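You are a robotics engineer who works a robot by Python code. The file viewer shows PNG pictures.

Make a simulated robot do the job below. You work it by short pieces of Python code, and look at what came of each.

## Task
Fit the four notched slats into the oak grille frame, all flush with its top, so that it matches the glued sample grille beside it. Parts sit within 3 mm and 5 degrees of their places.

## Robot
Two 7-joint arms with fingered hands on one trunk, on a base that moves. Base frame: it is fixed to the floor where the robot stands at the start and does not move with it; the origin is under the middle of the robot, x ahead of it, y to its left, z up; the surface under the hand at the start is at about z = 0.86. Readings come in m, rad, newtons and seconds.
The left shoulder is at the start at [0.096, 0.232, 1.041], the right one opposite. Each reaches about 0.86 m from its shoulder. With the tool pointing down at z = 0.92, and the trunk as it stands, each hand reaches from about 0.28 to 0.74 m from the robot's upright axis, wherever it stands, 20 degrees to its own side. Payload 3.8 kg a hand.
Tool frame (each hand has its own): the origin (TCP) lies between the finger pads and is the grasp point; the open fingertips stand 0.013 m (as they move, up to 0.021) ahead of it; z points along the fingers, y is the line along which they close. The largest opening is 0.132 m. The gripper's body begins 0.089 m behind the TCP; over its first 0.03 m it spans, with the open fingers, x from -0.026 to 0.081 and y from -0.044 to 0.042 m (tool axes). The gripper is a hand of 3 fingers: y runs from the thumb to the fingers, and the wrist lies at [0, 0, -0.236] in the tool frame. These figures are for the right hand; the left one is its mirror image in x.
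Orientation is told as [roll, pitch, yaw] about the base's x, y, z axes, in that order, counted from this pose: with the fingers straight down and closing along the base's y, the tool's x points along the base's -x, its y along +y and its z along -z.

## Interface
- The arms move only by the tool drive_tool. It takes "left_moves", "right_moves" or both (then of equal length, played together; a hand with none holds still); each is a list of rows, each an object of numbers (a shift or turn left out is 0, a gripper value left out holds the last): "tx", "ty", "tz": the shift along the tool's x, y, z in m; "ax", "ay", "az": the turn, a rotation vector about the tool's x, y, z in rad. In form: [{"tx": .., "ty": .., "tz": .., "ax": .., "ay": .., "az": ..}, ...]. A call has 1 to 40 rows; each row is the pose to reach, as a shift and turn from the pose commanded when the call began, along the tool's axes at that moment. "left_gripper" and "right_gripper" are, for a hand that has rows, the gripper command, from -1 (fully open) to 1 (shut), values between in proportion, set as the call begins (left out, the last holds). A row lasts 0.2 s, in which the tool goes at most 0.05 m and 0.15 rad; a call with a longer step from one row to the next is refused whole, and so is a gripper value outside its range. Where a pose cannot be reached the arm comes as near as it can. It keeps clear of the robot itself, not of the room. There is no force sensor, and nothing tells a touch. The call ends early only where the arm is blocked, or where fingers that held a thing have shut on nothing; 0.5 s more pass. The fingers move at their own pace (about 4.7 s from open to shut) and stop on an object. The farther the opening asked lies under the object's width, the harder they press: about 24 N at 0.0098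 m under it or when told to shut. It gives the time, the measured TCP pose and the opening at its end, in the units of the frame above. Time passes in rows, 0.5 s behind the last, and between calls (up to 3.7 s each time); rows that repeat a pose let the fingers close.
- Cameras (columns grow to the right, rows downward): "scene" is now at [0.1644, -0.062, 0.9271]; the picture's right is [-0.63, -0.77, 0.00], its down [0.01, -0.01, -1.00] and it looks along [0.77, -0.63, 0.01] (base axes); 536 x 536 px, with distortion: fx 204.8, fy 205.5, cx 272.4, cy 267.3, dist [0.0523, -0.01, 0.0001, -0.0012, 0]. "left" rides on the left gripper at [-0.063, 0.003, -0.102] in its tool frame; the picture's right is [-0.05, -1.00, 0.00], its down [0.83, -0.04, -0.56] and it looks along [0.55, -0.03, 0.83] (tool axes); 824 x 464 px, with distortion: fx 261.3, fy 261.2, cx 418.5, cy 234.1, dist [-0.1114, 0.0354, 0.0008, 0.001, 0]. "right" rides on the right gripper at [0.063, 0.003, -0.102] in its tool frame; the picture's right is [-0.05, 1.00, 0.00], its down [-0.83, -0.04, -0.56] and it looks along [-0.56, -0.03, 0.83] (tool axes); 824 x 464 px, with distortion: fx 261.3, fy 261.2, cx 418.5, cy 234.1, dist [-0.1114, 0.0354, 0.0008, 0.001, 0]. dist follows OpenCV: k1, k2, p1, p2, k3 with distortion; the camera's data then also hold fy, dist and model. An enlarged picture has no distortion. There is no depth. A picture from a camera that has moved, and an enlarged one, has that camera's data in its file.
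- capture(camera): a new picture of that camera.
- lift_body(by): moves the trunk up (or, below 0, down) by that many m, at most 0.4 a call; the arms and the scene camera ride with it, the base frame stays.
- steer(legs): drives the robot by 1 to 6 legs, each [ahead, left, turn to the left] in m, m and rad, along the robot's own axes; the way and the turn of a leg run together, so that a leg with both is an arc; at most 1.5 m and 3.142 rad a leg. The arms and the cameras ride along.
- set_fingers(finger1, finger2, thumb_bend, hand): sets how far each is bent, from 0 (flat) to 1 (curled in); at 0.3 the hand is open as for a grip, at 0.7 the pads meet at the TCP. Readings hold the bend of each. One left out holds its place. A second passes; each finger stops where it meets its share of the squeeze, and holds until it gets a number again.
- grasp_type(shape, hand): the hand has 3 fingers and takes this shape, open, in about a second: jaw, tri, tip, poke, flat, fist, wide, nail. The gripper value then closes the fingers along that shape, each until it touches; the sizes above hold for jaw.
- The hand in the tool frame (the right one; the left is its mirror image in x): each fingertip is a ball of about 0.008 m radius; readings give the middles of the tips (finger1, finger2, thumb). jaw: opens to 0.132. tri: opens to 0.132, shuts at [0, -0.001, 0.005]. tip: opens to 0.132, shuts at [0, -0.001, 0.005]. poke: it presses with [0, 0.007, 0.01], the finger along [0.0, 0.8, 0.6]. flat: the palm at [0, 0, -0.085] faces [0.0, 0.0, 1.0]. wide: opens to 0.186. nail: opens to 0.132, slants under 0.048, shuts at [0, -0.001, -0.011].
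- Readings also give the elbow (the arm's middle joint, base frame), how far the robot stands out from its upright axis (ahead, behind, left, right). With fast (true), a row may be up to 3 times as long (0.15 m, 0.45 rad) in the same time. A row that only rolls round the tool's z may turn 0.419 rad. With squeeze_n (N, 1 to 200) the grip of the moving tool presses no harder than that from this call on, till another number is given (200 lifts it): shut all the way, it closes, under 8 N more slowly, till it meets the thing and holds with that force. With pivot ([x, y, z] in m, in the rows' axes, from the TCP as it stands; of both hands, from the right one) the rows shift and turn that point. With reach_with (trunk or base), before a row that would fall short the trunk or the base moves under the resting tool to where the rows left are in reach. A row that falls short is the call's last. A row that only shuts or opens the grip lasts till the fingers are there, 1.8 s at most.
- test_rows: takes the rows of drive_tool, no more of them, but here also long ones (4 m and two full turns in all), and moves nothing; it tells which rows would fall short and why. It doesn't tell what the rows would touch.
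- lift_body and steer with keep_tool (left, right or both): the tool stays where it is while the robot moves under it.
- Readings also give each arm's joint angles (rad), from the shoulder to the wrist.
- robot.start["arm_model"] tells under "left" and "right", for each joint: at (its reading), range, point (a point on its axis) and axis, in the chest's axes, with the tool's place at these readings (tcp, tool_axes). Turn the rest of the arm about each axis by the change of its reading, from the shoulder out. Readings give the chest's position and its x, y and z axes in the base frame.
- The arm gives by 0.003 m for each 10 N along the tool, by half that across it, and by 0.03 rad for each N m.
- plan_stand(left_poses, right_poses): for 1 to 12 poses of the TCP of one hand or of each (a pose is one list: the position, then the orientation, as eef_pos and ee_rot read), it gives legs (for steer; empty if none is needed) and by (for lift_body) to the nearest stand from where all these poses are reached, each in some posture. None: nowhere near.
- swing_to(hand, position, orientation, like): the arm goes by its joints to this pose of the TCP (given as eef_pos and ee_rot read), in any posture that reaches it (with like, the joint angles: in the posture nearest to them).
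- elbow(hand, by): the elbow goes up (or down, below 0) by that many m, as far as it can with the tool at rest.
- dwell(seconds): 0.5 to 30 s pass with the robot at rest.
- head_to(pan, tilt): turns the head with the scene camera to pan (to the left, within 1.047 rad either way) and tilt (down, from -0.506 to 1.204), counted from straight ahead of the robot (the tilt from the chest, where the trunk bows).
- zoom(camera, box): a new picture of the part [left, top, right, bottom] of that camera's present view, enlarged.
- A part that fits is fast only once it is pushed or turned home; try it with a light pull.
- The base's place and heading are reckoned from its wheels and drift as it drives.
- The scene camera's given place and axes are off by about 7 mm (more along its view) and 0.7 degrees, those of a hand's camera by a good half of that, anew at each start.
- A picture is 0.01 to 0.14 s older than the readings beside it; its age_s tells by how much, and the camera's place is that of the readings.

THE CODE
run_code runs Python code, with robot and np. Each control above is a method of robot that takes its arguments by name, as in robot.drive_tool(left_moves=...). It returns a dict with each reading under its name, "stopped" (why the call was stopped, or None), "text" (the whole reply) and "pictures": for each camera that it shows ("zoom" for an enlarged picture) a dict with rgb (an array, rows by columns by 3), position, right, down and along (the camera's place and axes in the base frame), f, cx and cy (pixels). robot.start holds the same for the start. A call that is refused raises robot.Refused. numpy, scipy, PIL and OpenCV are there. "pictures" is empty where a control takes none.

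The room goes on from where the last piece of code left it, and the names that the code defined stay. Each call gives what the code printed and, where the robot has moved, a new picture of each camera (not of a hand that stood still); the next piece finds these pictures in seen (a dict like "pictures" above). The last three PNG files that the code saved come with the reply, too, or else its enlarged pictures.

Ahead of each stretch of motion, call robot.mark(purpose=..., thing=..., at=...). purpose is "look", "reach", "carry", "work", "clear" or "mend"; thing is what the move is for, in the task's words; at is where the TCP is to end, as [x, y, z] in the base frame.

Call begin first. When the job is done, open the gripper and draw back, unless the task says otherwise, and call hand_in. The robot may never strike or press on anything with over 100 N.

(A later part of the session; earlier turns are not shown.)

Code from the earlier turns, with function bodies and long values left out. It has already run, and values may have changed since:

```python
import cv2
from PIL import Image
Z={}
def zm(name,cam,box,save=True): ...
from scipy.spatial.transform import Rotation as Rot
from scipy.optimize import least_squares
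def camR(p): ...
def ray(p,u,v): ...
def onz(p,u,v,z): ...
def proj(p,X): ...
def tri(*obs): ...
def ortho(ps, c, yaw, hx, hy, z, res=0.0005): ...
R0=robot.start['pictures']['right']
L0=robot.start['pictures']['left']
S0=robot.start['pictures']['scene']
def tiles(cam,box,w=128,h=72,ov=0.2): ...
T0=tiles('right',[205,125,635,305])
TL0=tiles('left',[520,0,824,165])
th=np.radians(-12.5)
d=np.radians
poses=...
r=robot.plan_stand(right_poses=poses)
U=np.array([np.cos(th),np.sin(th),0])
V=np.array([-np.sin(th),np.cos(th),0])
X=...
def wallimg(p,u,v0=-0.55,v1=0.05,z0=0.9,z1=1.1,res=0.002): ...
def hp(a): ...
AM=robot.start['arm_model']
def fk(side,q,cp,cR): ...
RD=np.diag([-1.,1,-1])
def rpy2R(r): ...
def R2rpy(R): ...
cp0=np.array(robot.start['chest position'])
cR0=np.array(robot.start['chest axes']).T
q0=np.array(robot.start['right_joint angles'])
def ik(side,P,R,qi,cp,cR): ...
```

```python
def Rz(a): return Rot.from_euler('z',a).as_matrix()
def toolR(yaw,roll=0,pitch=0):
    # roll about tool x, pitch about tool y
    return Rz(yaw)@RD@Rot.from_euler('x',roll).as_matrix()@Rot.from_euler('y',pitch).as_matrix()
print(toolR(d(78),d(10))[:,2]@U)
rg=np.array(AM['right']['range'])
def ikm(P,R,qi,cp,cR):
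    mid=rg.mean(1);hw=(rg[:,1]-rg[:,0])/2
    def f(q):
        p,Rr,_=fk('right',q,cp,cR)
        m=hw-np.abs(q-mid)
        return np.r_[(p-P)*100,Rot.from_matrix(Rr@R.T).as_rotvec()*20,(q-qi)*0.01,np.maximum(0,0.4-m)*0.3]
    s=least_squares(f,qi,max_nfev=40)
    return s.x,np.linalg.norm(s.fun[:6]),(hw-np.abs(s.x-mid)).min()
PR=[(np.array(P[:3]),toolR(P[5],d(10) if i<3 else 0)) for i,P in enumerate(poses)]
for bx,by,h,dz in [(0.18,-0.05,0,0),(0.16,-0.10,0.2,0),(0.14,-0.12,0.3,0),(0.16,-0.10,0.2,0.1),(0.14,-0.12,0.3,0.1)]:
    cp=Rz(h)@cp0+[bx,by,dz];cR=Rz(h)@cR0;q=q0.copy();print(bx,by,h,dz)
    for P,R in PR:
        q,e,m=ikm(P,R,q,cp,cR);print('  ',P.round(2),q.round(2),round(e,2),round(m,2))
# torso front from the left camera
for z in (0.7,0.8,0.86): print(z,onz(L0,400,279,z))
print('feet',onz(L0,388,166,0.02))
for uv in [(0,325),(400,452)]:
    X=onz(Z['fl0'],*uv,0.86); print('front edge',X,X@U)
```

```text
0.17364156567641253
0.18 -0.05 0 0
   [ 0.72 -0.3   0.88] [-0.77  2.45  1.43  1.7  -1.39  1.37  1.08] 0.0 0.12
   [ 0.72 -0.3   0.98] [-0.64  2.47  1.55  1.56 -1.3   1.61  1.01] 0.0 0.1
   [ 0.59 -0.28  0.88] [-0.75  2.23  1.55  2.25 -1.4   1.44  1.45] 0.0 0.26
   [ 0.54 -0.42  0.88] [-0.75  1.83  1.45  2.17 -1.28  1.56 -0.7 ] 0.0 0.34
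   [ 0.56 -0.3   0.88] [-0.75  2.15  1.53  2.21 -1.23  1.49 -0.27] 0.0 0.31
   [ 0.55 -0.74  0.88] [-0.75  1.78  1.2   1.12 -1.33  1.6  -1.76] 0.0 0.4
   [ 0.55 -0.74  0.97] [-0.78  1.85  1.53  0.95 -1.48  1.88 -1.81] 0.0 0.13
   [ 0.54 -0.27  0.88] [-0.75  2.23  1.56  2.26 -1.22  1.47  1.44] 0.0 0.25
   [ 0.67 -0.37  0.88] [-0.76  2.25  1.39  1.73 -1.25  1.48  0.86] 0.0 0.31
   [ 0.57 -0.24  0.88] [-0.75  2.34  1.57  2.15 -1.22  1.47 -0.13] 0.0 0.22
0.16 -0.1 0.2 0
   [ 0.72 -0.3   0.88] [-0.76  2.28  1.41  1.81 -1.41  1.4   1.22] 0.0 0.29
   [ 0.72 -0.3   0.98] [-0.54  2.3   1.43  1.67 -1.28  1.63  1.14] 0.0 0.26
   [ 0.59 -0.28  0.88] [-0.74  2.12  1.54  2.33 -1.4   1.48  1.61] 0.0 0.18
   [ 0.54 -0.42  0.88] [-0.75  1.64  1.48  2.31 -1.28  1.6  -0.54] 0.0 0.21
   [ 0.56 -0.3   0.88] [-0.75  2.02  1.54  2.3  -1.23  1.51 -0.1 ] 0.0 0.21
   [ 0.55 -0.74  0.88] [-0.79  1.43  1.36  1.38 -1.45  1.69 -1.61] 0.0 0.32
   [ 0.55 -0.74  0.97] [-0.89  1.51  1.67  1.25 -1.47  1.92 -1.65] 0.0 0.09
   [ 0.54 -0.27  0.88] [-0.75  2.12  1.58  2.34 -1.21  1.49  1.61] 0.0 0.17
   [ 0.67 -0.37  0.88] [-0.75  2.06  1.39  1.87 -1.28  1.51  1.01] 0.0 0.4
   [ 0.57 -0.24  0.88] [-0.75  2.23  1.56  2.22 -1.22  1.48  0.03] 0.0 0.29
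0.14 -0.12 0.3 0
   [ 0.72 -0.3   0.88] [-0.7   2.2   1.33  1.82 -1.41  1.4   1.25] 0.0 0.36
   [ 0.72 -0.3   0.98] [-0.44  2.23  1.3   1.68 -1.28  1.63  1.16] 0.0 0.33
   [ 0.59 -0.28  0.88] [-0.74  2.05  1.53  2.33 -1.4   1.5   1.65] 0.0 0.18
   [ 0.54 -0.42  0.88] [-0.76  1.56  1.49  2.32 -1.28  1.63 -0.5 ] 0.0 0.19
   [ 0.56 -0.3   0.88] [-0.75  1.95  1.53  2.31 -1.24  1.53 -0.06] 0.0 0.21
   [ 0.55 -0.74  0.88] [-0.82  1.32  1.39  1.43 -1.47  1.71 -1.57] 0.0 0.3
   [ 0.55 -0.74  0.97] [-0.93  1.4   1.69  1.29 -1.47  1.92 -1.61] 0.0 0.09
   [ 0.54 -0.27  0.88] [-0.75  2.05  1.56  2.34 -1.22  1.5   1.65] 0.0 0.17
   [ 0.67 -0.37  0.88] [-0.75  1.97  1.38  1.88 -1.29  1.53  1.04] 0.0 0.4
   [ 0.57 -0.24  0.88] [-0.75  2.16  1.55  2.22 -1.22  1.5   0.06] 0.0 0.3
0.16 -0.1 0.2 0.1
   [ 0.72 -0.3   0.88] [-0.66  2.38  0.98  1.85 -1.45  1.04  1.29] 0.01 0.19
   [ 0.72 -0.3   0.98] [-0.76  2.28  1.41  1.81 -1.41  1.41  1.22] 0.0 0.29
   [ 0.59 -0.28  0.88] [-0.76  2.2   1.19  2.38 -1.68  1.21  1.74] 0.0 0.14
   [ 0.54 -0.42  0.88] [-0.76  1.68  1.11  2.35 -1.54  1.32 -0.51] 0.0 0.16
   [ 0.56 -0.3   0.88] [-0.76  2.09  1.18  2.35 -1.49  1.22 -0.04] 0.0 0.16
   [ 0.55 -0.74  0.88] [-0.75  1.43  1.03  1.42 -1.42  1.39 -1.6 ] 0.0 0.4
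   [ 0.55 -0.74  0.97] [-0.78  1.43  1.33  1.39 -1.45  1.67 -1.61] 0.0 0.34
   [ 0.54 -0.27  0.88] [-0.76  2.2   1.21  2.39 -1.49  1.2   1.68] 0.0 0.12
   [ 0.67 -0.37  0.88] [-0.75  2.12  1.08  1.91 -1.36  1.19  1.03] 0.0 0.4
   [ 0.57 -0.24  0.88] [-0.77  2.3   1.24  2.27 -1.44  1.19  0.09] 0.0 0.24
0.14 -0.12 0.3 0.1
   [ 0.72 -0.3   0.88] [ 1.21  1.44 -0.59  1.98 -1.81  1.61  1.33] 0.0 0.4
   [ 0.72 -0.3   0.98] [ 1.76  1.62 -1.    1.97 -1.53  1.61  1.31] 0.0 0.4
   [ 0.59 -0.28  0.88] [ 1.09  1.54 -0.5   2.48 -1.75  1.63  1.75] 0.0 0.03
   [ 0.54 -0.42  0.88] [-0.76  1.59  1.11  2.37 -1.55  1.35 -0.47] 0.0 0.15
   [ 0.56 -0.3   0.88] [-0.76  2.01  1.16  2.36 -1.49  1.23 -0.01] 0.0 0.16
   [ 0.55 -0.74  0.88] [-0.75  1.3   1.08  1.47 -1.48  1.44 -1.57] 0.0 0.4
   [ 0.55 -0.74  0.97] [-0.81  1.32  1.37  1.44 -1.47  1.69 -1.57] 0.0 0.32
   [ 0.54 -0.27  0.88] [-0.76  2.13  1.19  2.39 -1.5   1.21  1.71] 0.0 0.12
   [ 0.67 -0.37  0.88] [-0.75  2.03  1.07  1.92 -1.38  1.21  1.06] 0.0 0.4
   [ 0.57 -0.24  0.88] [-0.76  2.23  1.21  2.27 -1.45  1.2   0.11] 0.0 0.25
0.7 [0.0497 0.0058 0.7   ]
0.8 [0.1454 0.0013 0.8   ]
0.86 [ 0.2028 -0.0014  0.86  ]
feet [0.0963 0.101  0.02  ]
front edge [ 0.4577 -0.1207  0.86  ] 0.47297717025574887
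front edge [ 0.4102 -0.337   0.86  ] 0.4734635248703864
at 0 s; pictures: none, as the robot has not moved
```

```python
from scipy.ndimage import map_coordinates, gaussian_filter1d
def T(R,t):
    M=np.eye(4);M[:3,:3]=R;M[:3,3]=t;return M
def Tv(x): return T(Rot.from_rotvec(x[3:6]).as_matrix(),x[:3])
def vT(M): return np.r_[M[:3,3],Rot.from_matrix(M[:3,:3]).as_rotvec()]
def ap(M,X): return X@M[:3,:3].T+M[:3,3]
inv=np.linalg.inv
DIM=dict(ou=.080,ov=.100,iu=.0645,iv=.0845,pu=.073,pv=.093,pw=.0055,cu=.023,cv=.030,H=.023,pd=.018,
         Ll=.0925,Ls=.0725,w=.005,h=.018,nw=.0055,nd=.0093)
def frame_model(D):
    g=lambda k:D[k]; ou,ov,iu,iv,pu,pv,pw,cu,cv,H,pd=[D[k] for k in 'ou ov iu iv pu pv pw cu cv H pd'.split()]
    E=[];B=[]
    for su in(1,-1):
        for sv in(1,-1):
            s=np.array([su,sv,1.])
            e=[[(ou,0,0),(ou,ov,0)],[(0,ov,0),(ou,ov,0)]]
            pl=[(iu,0),(iu,cv-pw),(pu,cv-pw),(pu,cv+pw),(iu,cv+pw),(iu,iv),(cu+pw,iv),(cu+pw,pv),(cu-pw,pv),(cu-pw,iv),(0,iv)]
            e+=[[(*a,0),(*b,0)] for a,b in zip(pl[:-1],pl[1:])]
            e+=[[(ou,0,-H),(ou,ov-.04,-H)],[(0,ov,-H),(ou-.04,ov,-H)],[(iu,0,-H),(iu,iv,-H)],[(0,iv,-H),(iu,iv,-H)]]
            e+=[[(iu,cv-pw,-pd),(iu,cv+pw,-pd)],[(cu-pw,iv,-pd),(cu+pw,iv,-pd)]]
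            E+=[np.array(x)*s for x in e]
            for b in [[(pu,0,-H),(ou,ov,0)],[(0,pv,-H),(ou,ov,0)],[(iu,0,-H),(ou,cv-pw,0)],[(iu,cv+pw,-H),(ou,ov,0)],
                      [(0,iv,-H),(cu-pw,ov,0)],[(cu+pw,iv,-H),(ou,ov,0)],[(iu,0,-H),(ou,ov,-pd)],[(0,iv,-H),(ou,ov,-pd)]]:
                B.append(np.sort(np.array(b)*s,0))
    return np.array(E),np.array(B)
# slat frame: origin top centre, x along the length, z up. notches: (sign of x, up?)
SL={'pale':('Ll','cv',{1:True,-1:True}),'red':('Ll','cv',{1:True,-1:False}),'brown':('Ls','cu',{1:False,-1:True}),'black':('Ls','cu',{1:False,-1:False})}
def slat_model(name,D):
    kl,kc,nt=SL[name];L=D[kl];c=D[kc];w,h,nw,nd=D['w'],D['h'],D['nw'],D['nd']
    top=[(-L,0)];bot=[(-L,-h)]
    B=[[(-L,-w,-h),(-c-nw,w,0)],[(-c+nw,-w,-h),(c-nw,w,0)],[(c+nw,-w,-h),(L,w,0)]]
    for s in(-1,1):
        a,b=s*c-nw,s*c+nw
        if nt[s]: top+=[(a,0),(a,-nd),(b,-nd),(b,0)];B.append([(a-.001,-w,-h),(b+.001,w,-nd)])
        else: bot+=[(a,-h),(a,nd-h),(b,nd-h),(b,-h)];B.append([(a-.001,-w,nd-h),(b+.001,w,0)])
    pl=top+[(L,0),(L,-h)]+bot[::-1];E=[]
    for a,b in zip(pl,pl[1:]+pl[:1]):
        E+=[[(a[0],y,a[1]),(b[0],y,b[1])] for y in(-w,w)]+[[(a[0],-w,a[1]),(a[0],w,a[1])]]
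    return np.array(E,float),np.array(B,float)
def model(n,D): return frame_model(D) if n in('frame','sample') else slat_model(n.replace('s_',''),D)
def goal(n,D=None):
    D=D or DIM
    return {'pale':T(Rz(np.pi/2),[D['cu'],0,0]),'red':T(Rz(np.pi/2),[-D['cu'],0,0]),'brown':T(np.eye(3),[0,-D['cv'],0]),'black':T(np.eye(3),[0,D['cv'],0])}[n]
def hidden(Xc,objs,D):
    hid=np.zeros(len(Xc),bool);dist=np.linalg.norm(Xc,axis=1)
    for n,M in objs.items():
        B=model(n,D)[1];Mi=inv(M);o=Mi[:3,3];dd=(ap(Mi,Xc)-o)/dist[:,None]+1e-12
        t1=(B[None,:,0]-o)/dd[:,None];t2=(B[None,:,1]-o)/dd[:,None]
        tn=np.minimum(t1,t2).max(2);tf=np.maximum(t1,t2).min(2)
        hid|=((tf-tn>1e-5)&(tn<dist[:,None]-0.0004)&(tf>0)).any(1)
    return hid
def view(cam,box=None,rd=None):
    c=robot.capture(camera=cam); p=c['pictures'][cam]
    if box is None: box=[0,0,824,464]
    return dict(cam=cam,full=p,tiles=tiles(cam,box),C=T(camR(p),p['position']),rd=rd or {k:v for k,v in c.items() if k!='pictures'})
def isrobot(c):
    r,g,b=c[...,0],c[...,1],c[...,2]
    return (r<0.62*g)&(b>0.7*g)
def measure(v,objs,names,D,rng=0.002,step=0.0015,thr=2.5,mask=None):
    # objs: name -> pose in camera frame. returns edge observations
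    obs={}
    for n in names:
        E=model(n,D)[0];ln=np.linalg.norm(E[:,1]-E[:,0],axis=1);ei=[];tt=[]
        for i,l in enumerate(ln):
            k=max(2,int((l-0.003)/(step if l>0.02 else step/2)));ei+=[i]*k;tt+=list(np.linspace(0.0015/l,1-0.0015/l,k))
        ei=np.array(ei);tt=np.array(tt)[:,None]
        X=E[ei,0]*(1-tt)+E[ei,1]*tt;dr=(E[ei,1]-E[ei,0])/ln[ei,None]
        Xc=ap(objs[n],X);X2=ap(objs[n],X+dr*1e-4)
        ok=(Xc[:,2]>0.02)&~hidden(Xc,objs,D)
        x=Xc[:,:2]/Xc[:,2:];tg=X2[:,:2]/X2[:,2:]-x;sc=np.linalg.norm(tg,axis=1)/1e-4;tg/=np.linalg.norm(tg,axis=1)[:,None];nr=np.c_[-tg[:,1],tg[:,0]]
        if mask is not None: ok&=~mask(x)
        best=np.full(len(x),-1);bm=np.full(len(x),6.)
        for j,t in enumerate(v['tiles']):
            h,w=t['rgb'].shape[:2];u=x*t['f']+[t['cx'],t['cy']];m=np.minimum(np.minimum(u[:,0],w-u[:,0]),np.minimum(u[:,1],h-u[:,1]))
            s=m>bm;best[s]=j;bm[s]=m[s]
        out=[]
        for i in np.where(ok&(best>=0))[0]:
            t=v['tiles'][best[i]];f=t['f'];u=x[i]*f+[t['cx'],t['cy']]
            Rr=max(2.5,rng*f/Xc[i,2]);N=int(Rr)+4;a=np.arange(-N,N+1.);hb=min(5,0.0007*sc[i]*f);b=np.linspace(-hb,hb,5)
            P=(u+a[:,None,None]*nr[i]+b[None,:,None]*tg[i]).astype(np.float32)
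            pr=cv2.remap(t['rgb'],P[...,0],P[...,1],cv2.INTER_LINEAR,borderMode=cv2.BORDER_REPLICATE).astype(float).mean(1)
            if isrobot(pr).mean()>0.15: continue
            g=np.linalg.norm(gaussian_filter1d(pr,1.2,axis=0,order=1,mode='nearest'),axis=1)
            pk=np.where((g[1:-1]>=g[:-2])&(g[1:-1]>g[2:])&(g[1:-1]>thr)&(np.abs(a[1:-1])<=Rr))[0]+1
            if not len(pk): continue
            k=pk[np.argmax(g[pk]*np.exp(-(a[pk]/Rr)**2))];o=a[k]+0.5*(g[k-1]-g[k+1])/(g[k-1]-2*g[k]+g[k+1])
            out.append([ei[i],tt[i,0],*(x[i]+nr[i]*o/f),*nr[i],g[k]])
        obs[n]=np.array(out).reshape(-1,7)
    return obs
def resid(o,M,E):
    ei=o[:,0].astype(int);tt=o[:,1:2];Xc=ap(M,E[ei,0]*(1-tt)+E[ei,1]*tt)
    return ((Xc[:,:2]/Xc[:,2:]-o[:,2:4])*o[:,4:6]).sum(1)*Xc[:,2]*1000   # about mm
def fit1(v,objs,n,rngs=(.004,.002,.001,.0006),dof=range(6),D=None,mask=None,verbose=True,also={}):
    D=D or DIM;dof=list(dof);rel={n:np.eye(4),**also};Es={k:model(k,D)[0] for k in rel}
    for rg_ in rngs:
        for k in also: objs[k]=objs[n]@also[k]
        o=measure(v,objs,list(rel),D,rg_,mask=mask);M0=objs[n]
        def mk(p):
            x=np.zeros(6);x[dof]=p;return M0@Tv(x*[1e-3,1e-3,1e-3,1e-2,1e-2,1e-2])
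        s=least_squares(lambda p:np.r_[np.concatenate([resid(o[k],mk(p)@rel[k],Es[k]) for k in rel]),p*0.02],np.zeros(len(dof)),loss='cauchy',f_scale=rg_*250)
        objs[n]=mk(s.x)
    for k in also: objs[k]=objs[n]@also[k]
    if verbose: print(n,'n',len(s.fun),'med res mm %.3f'%np.median(np.abs(s.fun)))
    return o
def overlay(v,objs,names,fn,around=None,W=1300,D=None,obs=None,pad=0.03,draw=True):
    D=D or DIM
    P=around if around is not None else np.concatenate([ap(objs[n],model(n,D)[0].reshape(-1,3)) for n in names])
    x=P[:,:2]/np.maximum(P[:,2:],.02);lo=np.maximum(x.min(0)-pad,[-1.8,-1.1]);hi=np.minimum(x.max(0)+pad,[1.8,1.1]);f=min(W/(hi-lo)[0],1000/(hi-lo)[1])
    sz=((hi-lo)*f).astype(int);im=np.zeros((sz[1],sz[0],3),np.uint8)
    for t in v['tiles']:
        s=f/t['f'];A=np.array([[s,0,-t['cx']*s-lo[0]*f],[0,s,-t['cy']*s-lo[1]*f]])
        src=t['rgb'] if s>0.7 else cv2.GaussianBlur(t['rgb'],(0,0),0.35/s)
        w=cv2.warpAffine(src,A,tuple(sz),borderMode=cv2.BORDER_REPLICATE);m=cv2.warpAffine(np.ones(t['rgb'].shape[:2],np.uint8),A,tuple(sz),flags=cv2.INTER_NEAREST)>0;im[m]=w[m]
    for n in (names if draw else []):
        E=model(n,D)[0];X=np.concatenate([np.linspace(a,b,max(2,int(np.linalg.norm(b-a)/0.001))) for a,b in E]);Xc=ap(objs[n],X);Xc=Xc[~hidden(Xc,objs,D)&(Xc[:,2]>.02)]
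        for u in (Xc[:,:2]/Xc[:,2:]-lo)*f: cv2.circle(im,tuple((u*16).astype(int)),12,(0,0,255) if n in('frame','sample') else (255,0,255),-1,cv2.LINE_AA,4)
        if obs and n in obs:
            for u in (obs[n][:,2:4]-lo)*f: cv2.circle(im,tuple((u*16).astype(int)),12,(255,255,0),-1,cv2.LINE_AA,4)
    Image.fromarray(im).save(fn); return lo,f
def show(M): return np.r_[M[:3,3]*1000,np.degrees(Rot.from_matrix(M[:3,:3]).as_euler('xyz'))].round(2)
V0=dict(cam='right',full=R0,tiles=T0,C=T(camR(R0),R0['position']),rd=robot.start)
VL0=dict(cam='left',full=L0,tiles=TL0,C=T(camR(L0),L0['position']),rd=robot.start)
def seg(p,a,b,z=0.877):
    A,B=onz(p,*a,z),onz(p,*b,z);print(np.linalg.norm(B-A));return T(Rz(np.arctan2(*(B-A)[1::-1])),(A+B)/2)
W={'frame':T(Rz(d(-12.8)),np.array([0.565,-0.275,0.882])+U*.0024-V*.002),'sample':T(Rz(d(-29.6)),[0.5447,-0.5797,0.882]),
   'pale':seg(Z['bw0'],(765,337),(220,278)),'black':seg(Z['bw0'],(503,223),(45,182)),'brown':seg(Z['brown0'],(429,53),(377,431))}
A=onz(Z['red0'],322,70,.877);B=onz(Z['red0'],425,420,.877);e=(A-B)/np.linalg.norm(A-B);W['red']=T(Rz(np.arctan2(e[1],e[0])),A-e*.0925)
ob={n:inv(V0['C'])@M for n,M in W.items()}
SA={'s_'+k:goal(k) for k in SL}
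fit1(V0,ob,'frame',(.002,.001,.0007));fit1(V0,ob,'sample',(.002,.001,.0007),also=SA)
for n in SL: fit1(V0,ob,n,(.002,.001,.0007),dof=[0,1,5])
for n in W: print(n,show(V0['C']@ob[n]))
V0['ob']=ob
overlay(V0,ob,['frame','pale','black','brown'],'a.png');overlay(V0,ob,['sample','red']+list(SA),'b.png')
```

```text
0.18316457908435274
0.14308546187794283
0.14350740460250122
frame n 1029 med res mm 0.080
sample n 2437 med res mm 0.163
pale n 488 med res mm 0.060
red n 343 med res mm 0.134
brown n 396 med res mm 0.138
black n 350 med res mm 0.059
frame [ 567.25 -276.88  881.42   -0.23    0.02  -12.89]
sample [ 544.2  -579.05  882.6    -0.15   -0.38  -29.65]
pale [ 718.04 -294.2   877.      0.      0.   -101.45]
black [ 668.73 -367.24  877.      0.      0.    -99.87]
brown [ 544.17 -419.84  877.      0.      0.     -7.92]
red [ 553.39 -744.6   877.      0.      0.    167.53]
at 0 s; pictures: a.png, b.png
```

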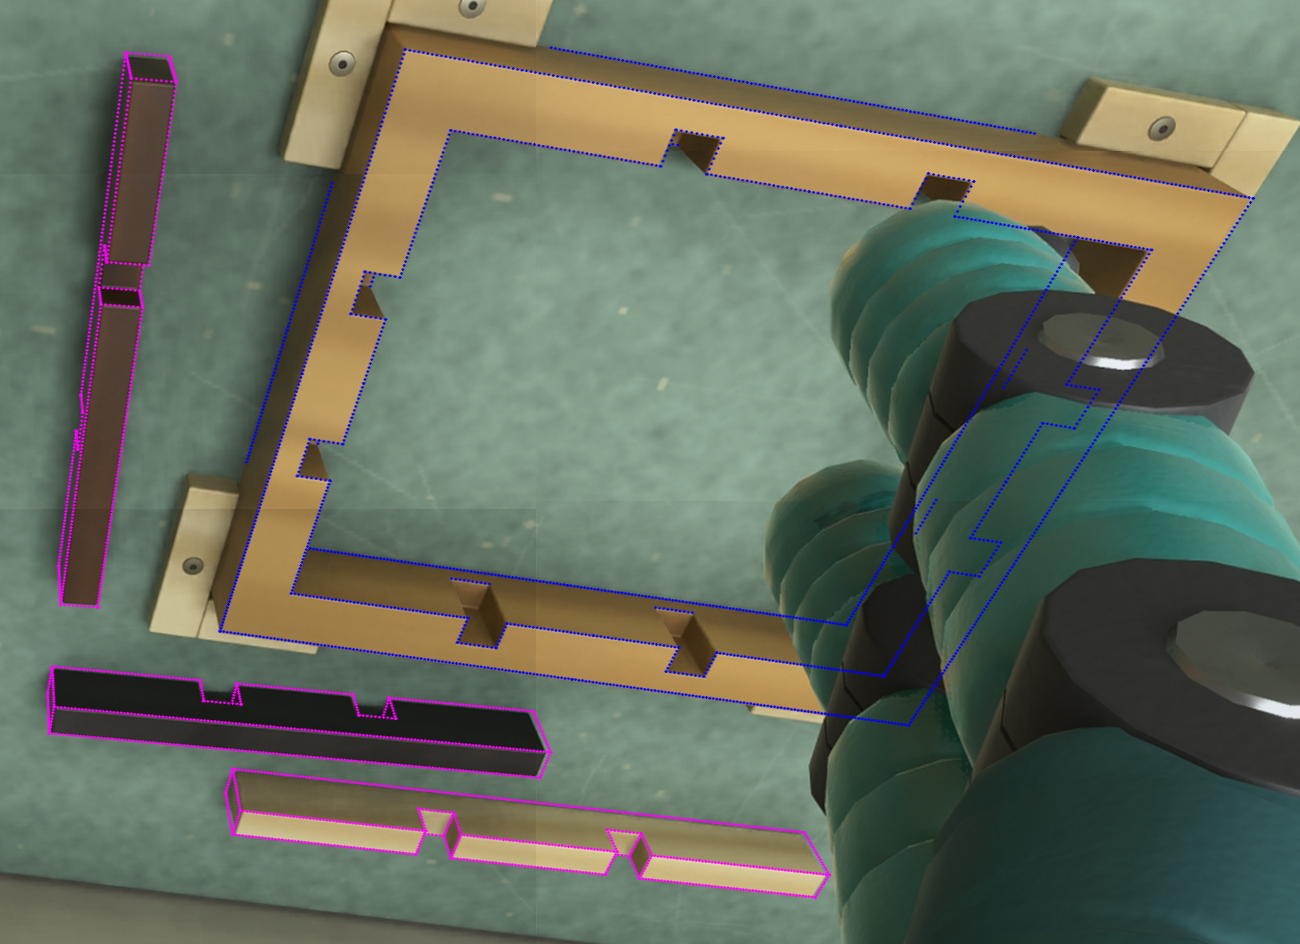

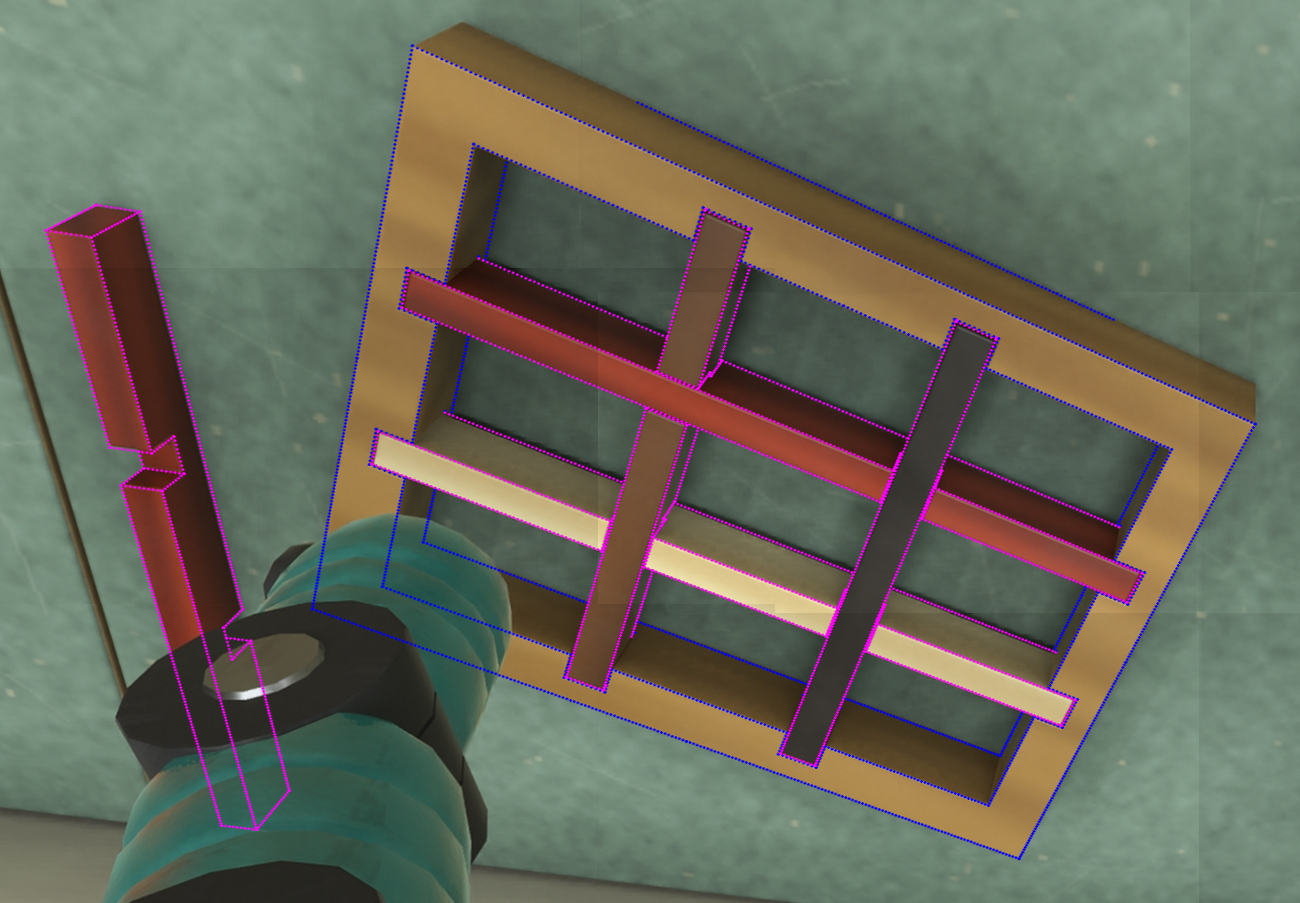

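```python
def fitdims(vs,keys,rng=0.0006):
    # vs: list of (view,[(name,also)])
    items=[]
    for v,ns in vs:
        for n,also in ns:
            rel={n:np.eye(4),**also};items.append((v,n,rel,measure(v,v['ob'],list(rel),DIM,rng)))
    sc=np.array([1e-3]*3+[1e-2]*3)
    def f(p):
        D=dict(DIM);D.update({k:DIM[k]+p[i]*1e-3 for i,k in enumerate(keys)});r=[];Es={}
        for j,(v,n,rel,o) in enumerate(items):
            M=v['ob'][n]@Tv(p[len(keys)+6*j:len(keys)+6*j+6]*sc)
            for k in rel:
                if k not in Es: Es[k]=model(k,D)[0]
                r.append(resid(o[k],M@(rel[k] if k==n else goal(k[2:],D)),Es[k]))
        return np.r_[np.concatenate(r),p*0.02]
    s=least_squares(f,np.zeros(len(keys)+6*len(items)),loss='cauchy',f_scale=0.2)
    for i,k in enumerate(keys): DIM[k]+=s.x[i]*1e-3
    for j,(v,n,rel,o) in enumerate(items):
        v['ob'][n]=v['ob'][n]@Tv(s.x[len(keys)+6*j:len(keys)+6*j+6]*sc)
        for k in rel:
            if k!=n: v['ob'][k]=v['ob'][n]@goal(k[2:])
    print({k:round(float(x)*1000,2) for k,x in DIM.items()},np.median(np.abs(s.fun)))
VL0['ob']={'frame':inv(VL0['C'])@T(Rz(d(-12.1)),np.array([0.565,-0.275,0.882])-U*.0122+V*.001)}
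fit1(VL0,VL0['ob'],'frame',(.003,.002,.001,.0007));print(show(VL0['C']@VL0['ob']['frame']))
for i in range(2): fitdims([(V0,[('frame',{})]+[(n,{}) for n in SL]),(VL0,[('frame',{})])],[k for k in DIM if k!='ov'])
for n in W: print(n,show(V0['C']@ob[n]))
print('left',show(VL0['C']@VL0['ob']['frame']))
VS0=view('scene',[165,260,300,345])
VS0['ob']={'frame':inv(VS0['C'])@T(Rz(d(-12.5)),[0.56,-0.274,0.882])}
overlay(VS0,VS0['ob'],['frame'],'a.png',pad=0.06)
zm('t1','right',[210,190,340,270]);zm('t2','right',[510,175,650,265])
```

```text
frame n 734 med res mm 0.100
[ 553.29 -270.6   882.44    0.49    0.56  -12.13]
{'ou': 79.95, 'ov': 100.0, 'iu': 64.2, 'iv': 84.26, 'pu': 72.65, 'pv': 92.77, 'pw': 5.5, 'cu': 23.07, 'cv': 30.0, 'H': 23.62, 'pd': 18.21, 'Ll': 92.57, 'Ls': 72.71, 'w': 4.95, 'h': 17.91, 'nw': 5.58, 'nd': 9.24} 0.05254595105849454
{'ou': 79.95, 'ov': 100.0, 'iu': 64.2, 'iv': 84.25, 'pu': 72.64, 'pv': 92.76, 'pw': 5.51, 'cu': 23.07, 'cv': 30.01, 'H': 23.64, 'pd': 18.22, 'Ll': 92.09, 'Ls': 72.44, 'w': 4.86, 'h': 18.25, 'nw': 5.6, 'nd': 9.33} 0.04618152504251796
frame [ 567.19 -277.03  881.61   -0.2    -0.33  -12.94]
sample [ 544.2  -579.05  882.6    -0.15   -0.38  -29.65]
pale [ 716.34 -294.85  878.58    0.97   -0.69 -102.09]
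black [ 672.23 -367.13  872.99    2.54    0.46  -99.48]
brown [ 546.86 -419.29  871.81   -1.6    -0.87   -8.03]
red [ 554.36 -746.46  874.77    1.73    1.05  168.35]
left [ 553.1  -271.9   880.65   -0.11    0.47  -12.13]
at 0 s; pictures: a.png, t1.png, t2.png
```

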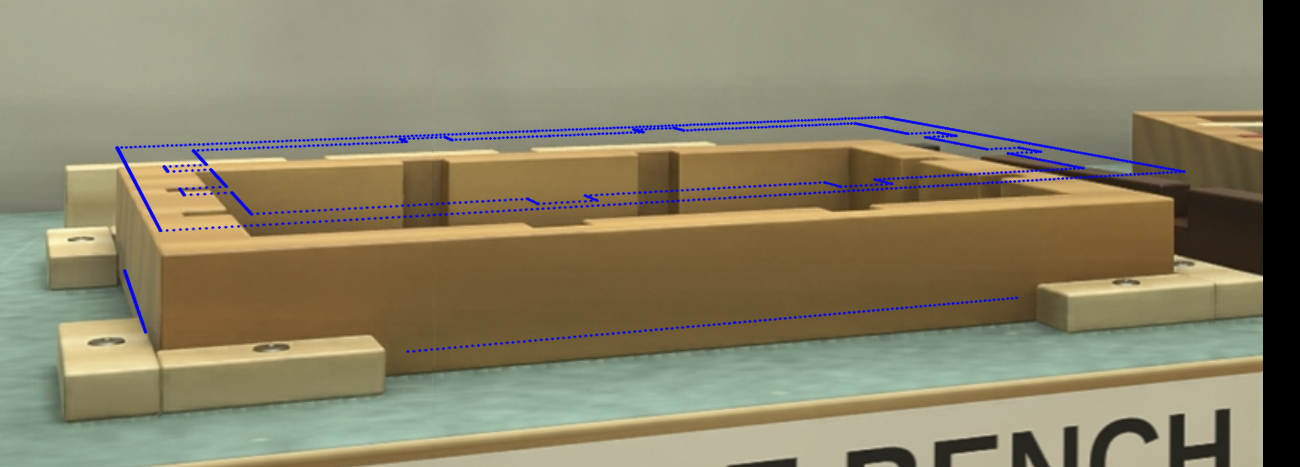

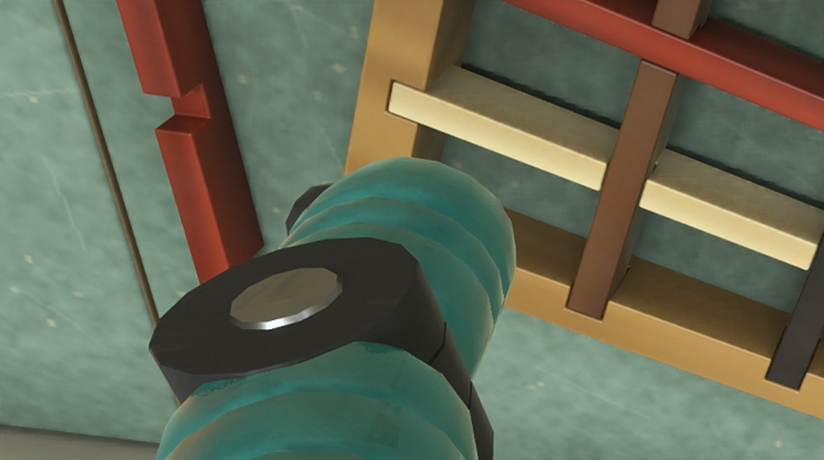

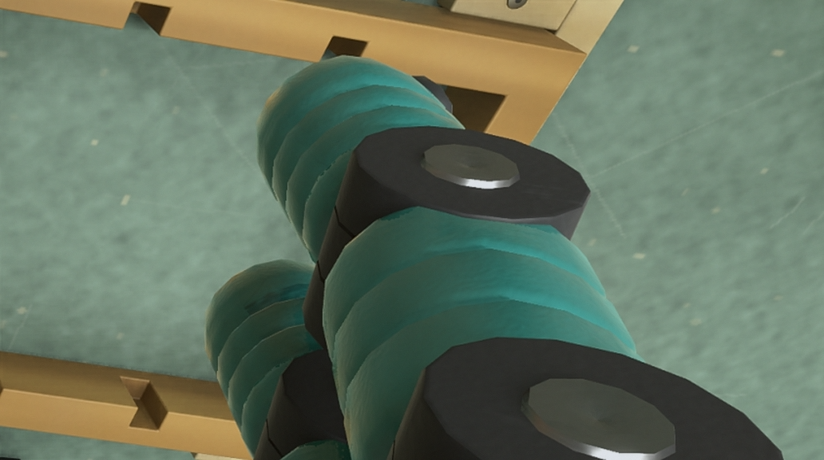

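```python
DIM.update(ou=.0798,ov=.0998,iu=.064,iv=.084,pu=.0725,pv=.0925,pw=.0055,cu=.023,cv=.030,H=.0237,pd=.018,Ll=.092,Ls=.072,w=.0049,h=.018,nw=.0056,nd=.0093)
def pnp(v,lo,f,px,X):
    x=np.array(px,float)/f+lo;X=np.array(X,float);M0=v['ob']['frame']
    def r(p):
        c=ap(M0@Tv(p),X);return np.r_[((c[:,:2]/c[:,2:]-x)*f).ravel(),p*10]
    v['ob']['frame']=M0@Tv(least_squares(r,np.zeros(6)).x)
lo,f=overlay(VS0,VS0['ob'],['frame'],'a.png',pad=0.06)
pnp(VS0,lo,f,[(162,255),(1173,199),(118,173),(878,142),(849,148)],[(-.08,.1,0),(-.08,-.1,0),(.08,.1,0),(.08,-.1,0),(.064,-.084,0)])
fit1(VS0,VS0['ob'],'frame',(.001,.0007));print(show(VS0['C']@VS0['ob']['frame']))
fit1(V0,V0['ob'],'frame',(.001,.0007));fit1(VL0,VL0['ob'],'frame',(.001,.0007))
import os;os.remove('a.png')
robot.mark(purpose='reach',thing='pale notched slat',at=[0.715,-0.294,0.877])
r=robot.steer(legs=[[0.113,-0.113,0.22]]);print(r['text'])
```

```text
frame n 1081 med res mm 0.137
[ 563.3  -274.97  876.25    0.47    0.22  -12.39]
frame n 1017 med res mm 0.063
frame n 734 med res mm 0.049
clock: 2.1
left_eef_pos: [0.5561, -0.021, 1.0699]
left_ee_rot: [-0.001, 0.0, 0.219]
left_grip_width: 0.1319
left_shape: jaw
left_bend: [0.3, 0.3, 0.3]
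left_fingertips: [[-0.0117, 0.0738, 0.0051], [0.0122, 0.0743, 0.0052], [0.0004, -0.0752, 0.0045]]
left_joint angles: [2.512, 0.693, -1.115, 1.466, -1.133, 1.93, -0.105]
left_elbow: [0.4449, 0.2288, 1.1902]
right_eef_pos: [0.6292, -0.4381, 1.1168]
right_ee_rot: [-0.001, -0.002, 0.219]
right_grip_width: 0.132
right_shape: jaw
right_bend: [0.3, 0.3, 0.3]
right_fingertips: [[0.0116, 0.074, 0.0053], [-0.0119, 0.0738, 0.0052], [0.0004, -0.0752, 0.0045]]
right_joint angles: [0.459, 2.276, 0.463, 1.349, -0.944, 1.974, 1.806]
right_elbow: [0.3777, -0.5312, 1.217]
trunk travel left (down, up): [-0.327, 0.154]
robot x, y, heading: [0.1256, -0.102, 0.213]
stands out: [0.526, 0.283, 0.319, 0.555]
chest position: [0.1734, -0.089, 1.0273]
chest axes: [[0.8387, 0.1863, -0.5117], [-0.2169, 0.9762, -0.0002], [0.4995, 0.1112, 0.8592]]
head pan, tilt: [-0.686, -0.016]
at 2 s; pictures: scene, right, left
```

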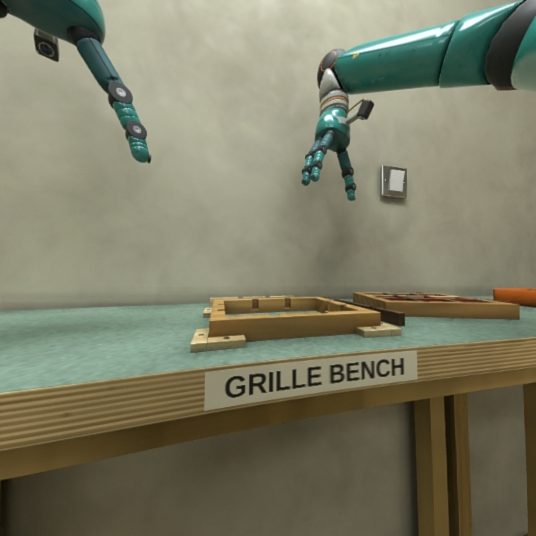

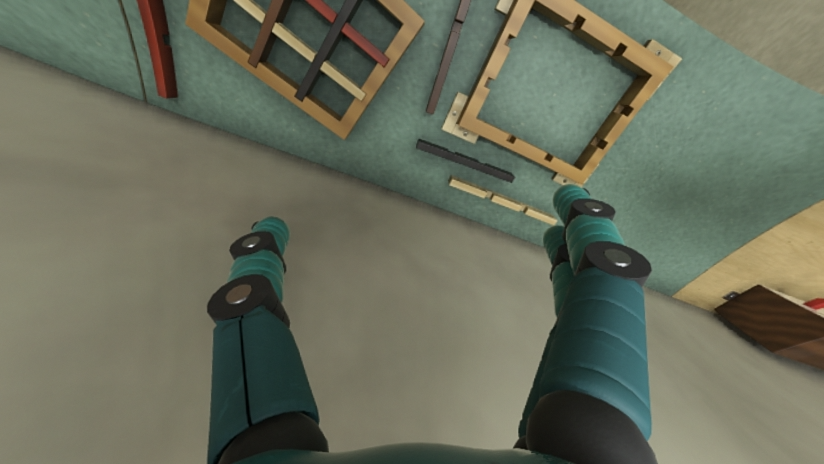

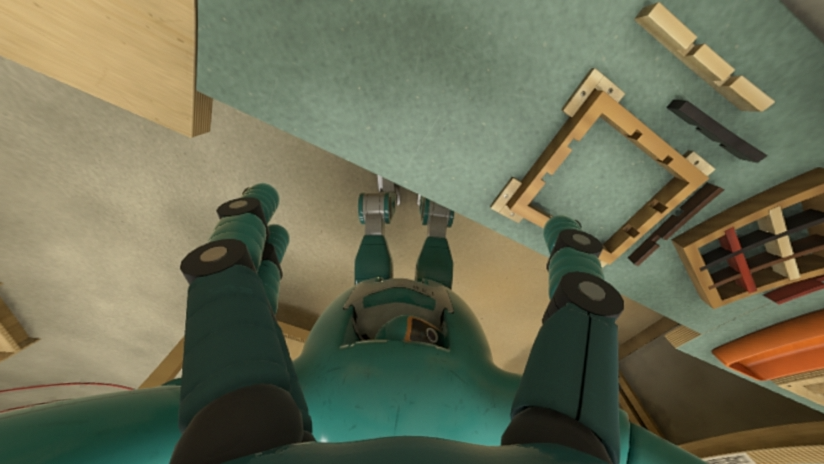

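```python
V1=view('right',[135,0,690,235]);VL1=view('left',[490,0,790,275]);VS1=view('scene',[195,275,410,360])
for v,v0 in((V1,V0),(VL1,VL0),(VS1,VS0)):
    v['ob']={'frame':inv(v['C'])@v0['C']@v0['ob']['frame']}
overlay(V1,V1['ob'],['frame'],'a.png',pad=.08,W=800);overlay(VL1,VL1['ob'],['frame'],'b.png',pad=.08,W=800);overlay(VS1,VS1['ob'],['frame'],'c.png',pad=.08)
print(V1['rd'].keys())
```

```text
dict_keys(['stopped', 'text', 'taken'])
at 2 s; pictures: a.png, b.png, c.png
```

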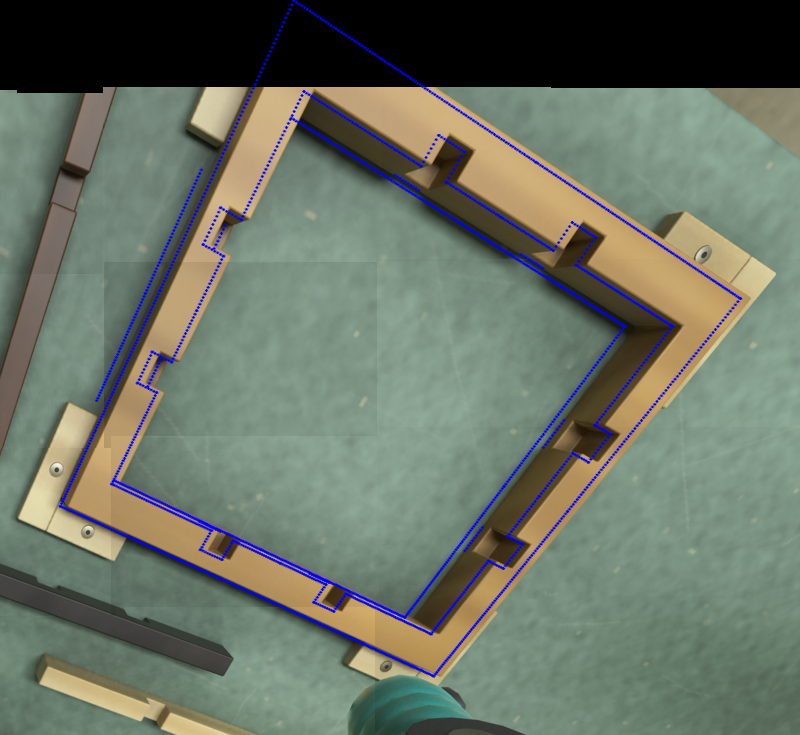

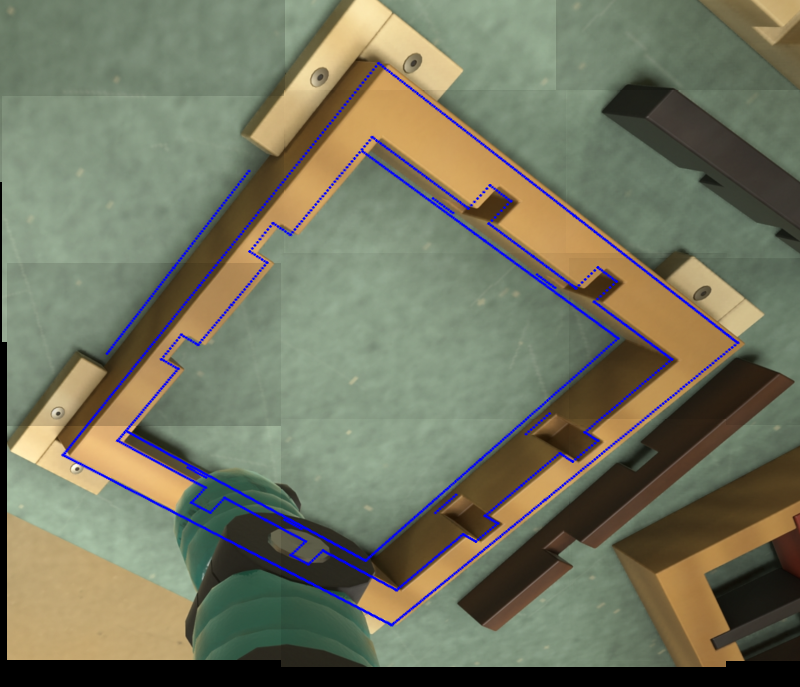

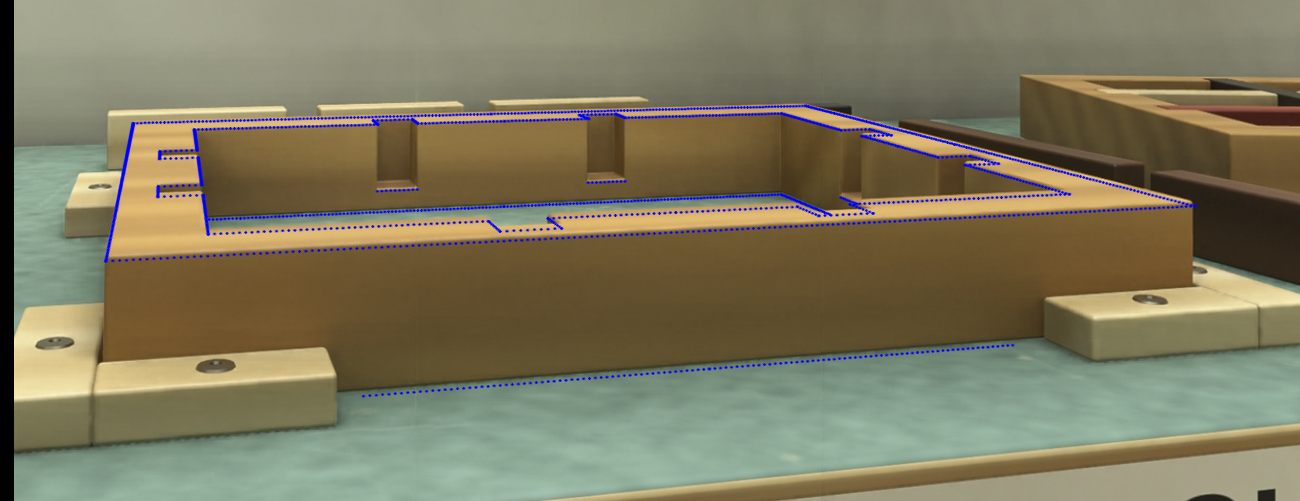

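```python
LAST=r
for v in(V1,VL1,VS1): v['rd']=r
fit1(V1,V1['ob'],'frame',(.006,.005,.003),dof=[0,1,5]);fit1(V1,V1['ob'],'frame',(.002,.001,.0007))
fit1(VL1,VL1['ob'],'frame',(.005,.003),dof=[0,1,5]);fit1(VL1,VL1['ob'],'frame',(.002,.001,.0007))
fit1(VS1,VS1['ob'],'frame',(.002,.001,.0007))
for v in(V0,V1,VL0,VL1,VS0,VS1): print(v['cam'],show(v['C']@v['ob']['frame']))
# slats relative to the frame, jointly from all views
REL={}
for n in SL:
    M=inv(V0['ob']['frame'])@inv(V0['C'])@W[n];REL[n]=T(Rz(np.arctan2(M[1,0],M[0,0])),[M[0,3],M[1,3],-0.0057])
REL['sample']=inv(V0['ob']['frame'])@V0['ob']['sample']
def fitrel(vs,n,rngs=(.003,.0015,.0008),dof=(0,1,5),verbose=True):
    dof=list(dof);E=model(n,DIM)[0]
    for rg_ in rngs:
        os_=[]
        for v in vs:
            v['ob'][n]=v['ob']['frame']@REL[n];os_.append(measure(v,v['ob'],[n],DIM,rg_)[n])
        def mk(p):
            x=np.zeros(6);x[dof]=p;return REL[n]@Tv(x*[1e-3,1e-3,1e-3,1e-2,1e-2,1e-2])
        s=least_squares(lambda p:np.r_[np.concatenate([resid(o,v['ob']['frame']@mk(p),E) for o,v in zip(os_,vs)]),p*.02],np.zeros(len(dof)),loss='cauchy',f_scale=rg_*250)
        REL[n]=mk(s.x)
    for v in vs: v['ob'][n]=v['ob']['frame']@REL[n]
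    if verbose: print(n,show(REL[n]),[(len(o),round(float(np.median(np.abs(resid(o,v['ob'][n],E)))),2)) for o,v in zip(os_,vs) if len(o)])
for v in(V0,V1,VL1,VS1):
    for n in REL: v['ob'][n]=v['ob']['frame']@REL[n]
for n in ('pale','black','brown'): fitrel([V0,V1,VL1],n);fitrel([V0,V1,VL1],n,(.0008,),range(6))
fitrel([V0,V1],'red',(.004,.002,.001));fitrel([V0,V1],'sample',(.003,.002,.001),range(6))
S1=VS1['full']
def incam(v,u,w):
    o,dd=ray(v['full'],u,w);M=inv(v['ob']['frame'])@inv(v['C']);return ap(M,o),M[:3,:3]@dd
def tri2(*rs):
    A=np.zeros((3,3));b=np.zeros(3)
    for o,dd in rs:
        M=np.eye(3)-np.outer(dd,dd);A+=M;b+=M@o
    X=np.linalg.solve(A,b);return X,[float(np.linalg.norm(np.cross(X-o,dd))) for o,dd in rs]
a=cv2.resize(S0['rgb'][187:227,297:337],None,fx=12,fy=12,interpolation=cv2.INTER_CUBIC);b=cv2.resize(S1['rgb'][162:202,373:413],None,fx=12,fy=12,interpolation=cv2.INTER_CUBIC)
Image.fromarray(np.hstack([a,b])).save('a.png')
def wall2(v,u):
    Zz,Vv=np.meshgrid(np.arange(.2,0.03,-.002),np.arange(.1,-.35,-.002),indexing='ij');X=np.stack([Zz*0+u,Vv,Zz],-1).reshape(-1,3)
    uv=proj(v['full'],ap(v['C']@v['ob']['frame'],X)).reshape(*Zz.shape,2).astype(np.float32)
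    return cv2.remap(v['full']['rgb'].astype(np.float32).mean(2),uv[...,0],uv[...,1],cv2.INTER_LINEAR)
def wall3(v,u):
    Zz,Vv=np.meshgrid(np.arange(.2,0.04,-.002),np.arange(.3,-.1,-.002),indexing='ij');X=np.stack([Zz*0+u,Vv,Zz],-1).reshape(-1,3)
    uv=proj(v['full'],ap(v['C']@v['ob']['frame'],X)).reshape(*Zz.shape,2).astype(np.float32)
    return cv2.remap(v['full']['rgb'].astype(np.float32).mean(2),uv[...,0],uv[...,1],cv2.INTER_LINEAR)
for u in np.arange(0.2,0.33,0.01): print(round(u,2),round(np.corrcoef(hp(wall3(VS0,u)).ravel(),hp(wall3(VS1,u)).ravel())[0,1],2),end='; ')
```

```text
frame n 1357 med res mm 0.302
frame n 1358 med res mm 0.056
frame n 1228 med res mm 0.173
frame n 1162 med res mm 0.074
frame n 1210 med res mm 0.129
right [ 566.79 -277.37  882.26   -0.19   -0.37  -12.94]
right [ 566.26 -274.49  883.22   -0.06   -0.24  -12.89]
left [ 552.98 -271.57  880.99   -0.2     0.44  -12.13]
left [ 553.59 -273.6   881.93    0.      0.17  -12.15]
scene [ 563.3  -274.97  876.25    0.47    0.22  -12.39]
scene [ 563.62 -274.95  876.8     0.41    0.32  -12.45]
pale [150.88  17.31  -5.7    0.     0.   -88.88] [(533, 0.18), (538, 0.2), (529, 0.24)]
pale [151.01  17.47  -6.13   1.34  -0.1  -88.87] [(533, 0.11), (537, 0.1), (527, 0.16)]
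black [119.31 -65.43  -5.7    0.     0.   -87.17] [(382, 0.26), (392, 0.07), (402, 0.21)]
black [119.35 -65.4   -6.07   0.37   0.05 -87.13] [(382, 0.11), (393, 0.05), (402, 0.19)]
brown [   9.79 -143.62   -5.7     0.      0.      5.2 ] [(402, 0.26), (319, 0.23), (414, 0.29)]
brown [   9.77 -143.61   -5.87   -0.98   -0.05    5.06] [(401, 0.19), (321, 0.25), (414, 0.14)]
red [  90.12 -457.19   -5.7     0.      0.   -179.31] [(352, 0.19), (235, 0.1)]
sample [  44.77 -298.74    0.25   -0.05    0.01  -16.75] [(1145, 0.06), (741, 0.09)]
0.2 0.78; 0.21 0.79; 0.22 0.78; 0.23 0.78; 0.24 0.77; 0.25 0.76; 0.26 0.75; 0.27 0.73; 0.28 0.71; 0.29 0.69; 0.3 0.67; 0.31 0.65; 0.32 0.62;
at 2 s; pictures: a.png
```

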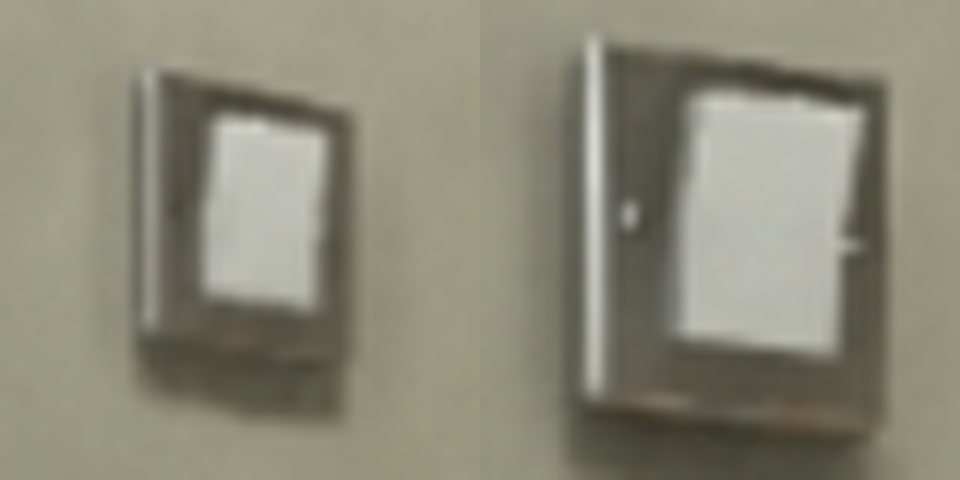

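```python
print('switch',tri2(incam(VS0,297+150/12-.5,187+72/12-.5),incam(VS1,373+113/12-.5,162+40/12-.5)),tri2(incam(VS0,297+318/12-.5,187+310/12-.5),incam(VS1,373+357/12-.5,162+357/12-.5)))
from scipy.spatial.transform import Slerp,RotationSpline
from scipy.interpolate import PchipInterpolator
def tool(rd): return T(rpy2R(rd['right_ee_rot']),rd['right_eef_pos'])
CMD=tool(LAST)
def mkrows(wps,n=None,vmax=0.035,wmax=0.13):
    Ms=[CMD]+list(wps);P=np.array([M[:3,3] for M in Ms]);Rs=Rot.from_matrix([M[:3,:3] for M in Ms])
    seg_=np.maximum(np.maximum(np.linalg.norm(np.diff(P,axis=0),axis=1)/vmax,(Rs[:-1].inv()*Rs[1:]).magnitude()/wmax),1e-3)
    if len(wps)>1: seg_=np.maximum(seg_,1.5)
    s=np.r_[0,np.cumsum(seg_)];pi=PchipInterpolator(s,P);sl=Slerp(s,Rs)
    N=n or max(1,int(np.ceil(s[-1]*1.25)))
    while True:
        t=(np.arange(N)+.5)/N;vel=np.minimum(1,np.minimum(t,1-t)/0.2);ss=np.minimum(np.cumsum(vel)/vel.sum()*s[-1],s[-1])
        out=[T(sl(x).as_matrix(),pi(x)) for x in ss];st=np.array([vT(inv(a)@b) for a,b in zip([CMD]+out,out)])
        if np.linalg.norm(st[:,:3],axis=1).max()<0.048 and np.linalg.norm(st[:,3:],axis=1).max()<0.145: break
        N+=1
    return [dict(zip(('tx','ty','tz','ax','ay','az'),map(float,vT(inv(CMD)@M)))) for M in out]
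def go(wps,n=None,open_=None,test=False,vmax=0.035,hold=0,**kw):
    global CMD,LAST
    rows=mkrows(wps,n,vmax);rows+=[rows[-1]]*hold
    if test: print(len(rows),robot.test_rows(right_moves=rows)['text']);return
    if open_ is not None: kw['right_gripper']=float(np.clip(1-open_/0.066,-1,1))
    r=robot.drive_tool(right_moves=rows,**kw);LAST=r;CMD=wps[-1].copy()
    M=tool(r);print('rows',len(rows),'stopped',r['stopped'],'clock',r['clock'],'pos',r['right_eef_pos'],r['right_ee_rot'],'err(tool mm,mrad)',(vT(inv(CMD)@M)*1000).round(1))
    print('  width',r['right_grip_width'],'tips',r['right_fingertips'],'q',r['right_joint angles'],'chest',r['chest position'])
    if r['stopped']: print(r['text'])
    return r
FW=T(Rz(d(-12.5)),[0.5615,-0.2745,0.882])
def yawof(M): return np.arctan2(M[1,0],M[0,0])
Pp=FW@REL['pale'];print(show(Pp))
Rp=toolR(yawof(Pp)+np.pi,d(10))
mid=T(toolR(d(55),d(6)),[0.64,-0.35,1.02]);pre=T(Rp,Pp[:3,3]+[0,0,0.06]-U*0.005+V*0.006)
go([mid,pre,T(Rp,Pp[:3,3])],test=True)
```

```text
switch (array([ 0.1957, -0.3516,  0.3499]), [0.0006152329663747327, 0.0006152329663747487]) (array([ 0.1986, -0.4235,  0.2844]), [0.0003967681267372142, 0.0003967681267371716])
[ 712.71 -290.13  875.87    1.34   -0.1  -101.37]
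14 every row is in reach
right fingertips at the last pose, as now bent (base frame): [[0.64, -0.288, 0.857], [0.645, -0.264, 0.857], [0.786, -0.305, 0.884]]
at 2 s; pictures: scene
```

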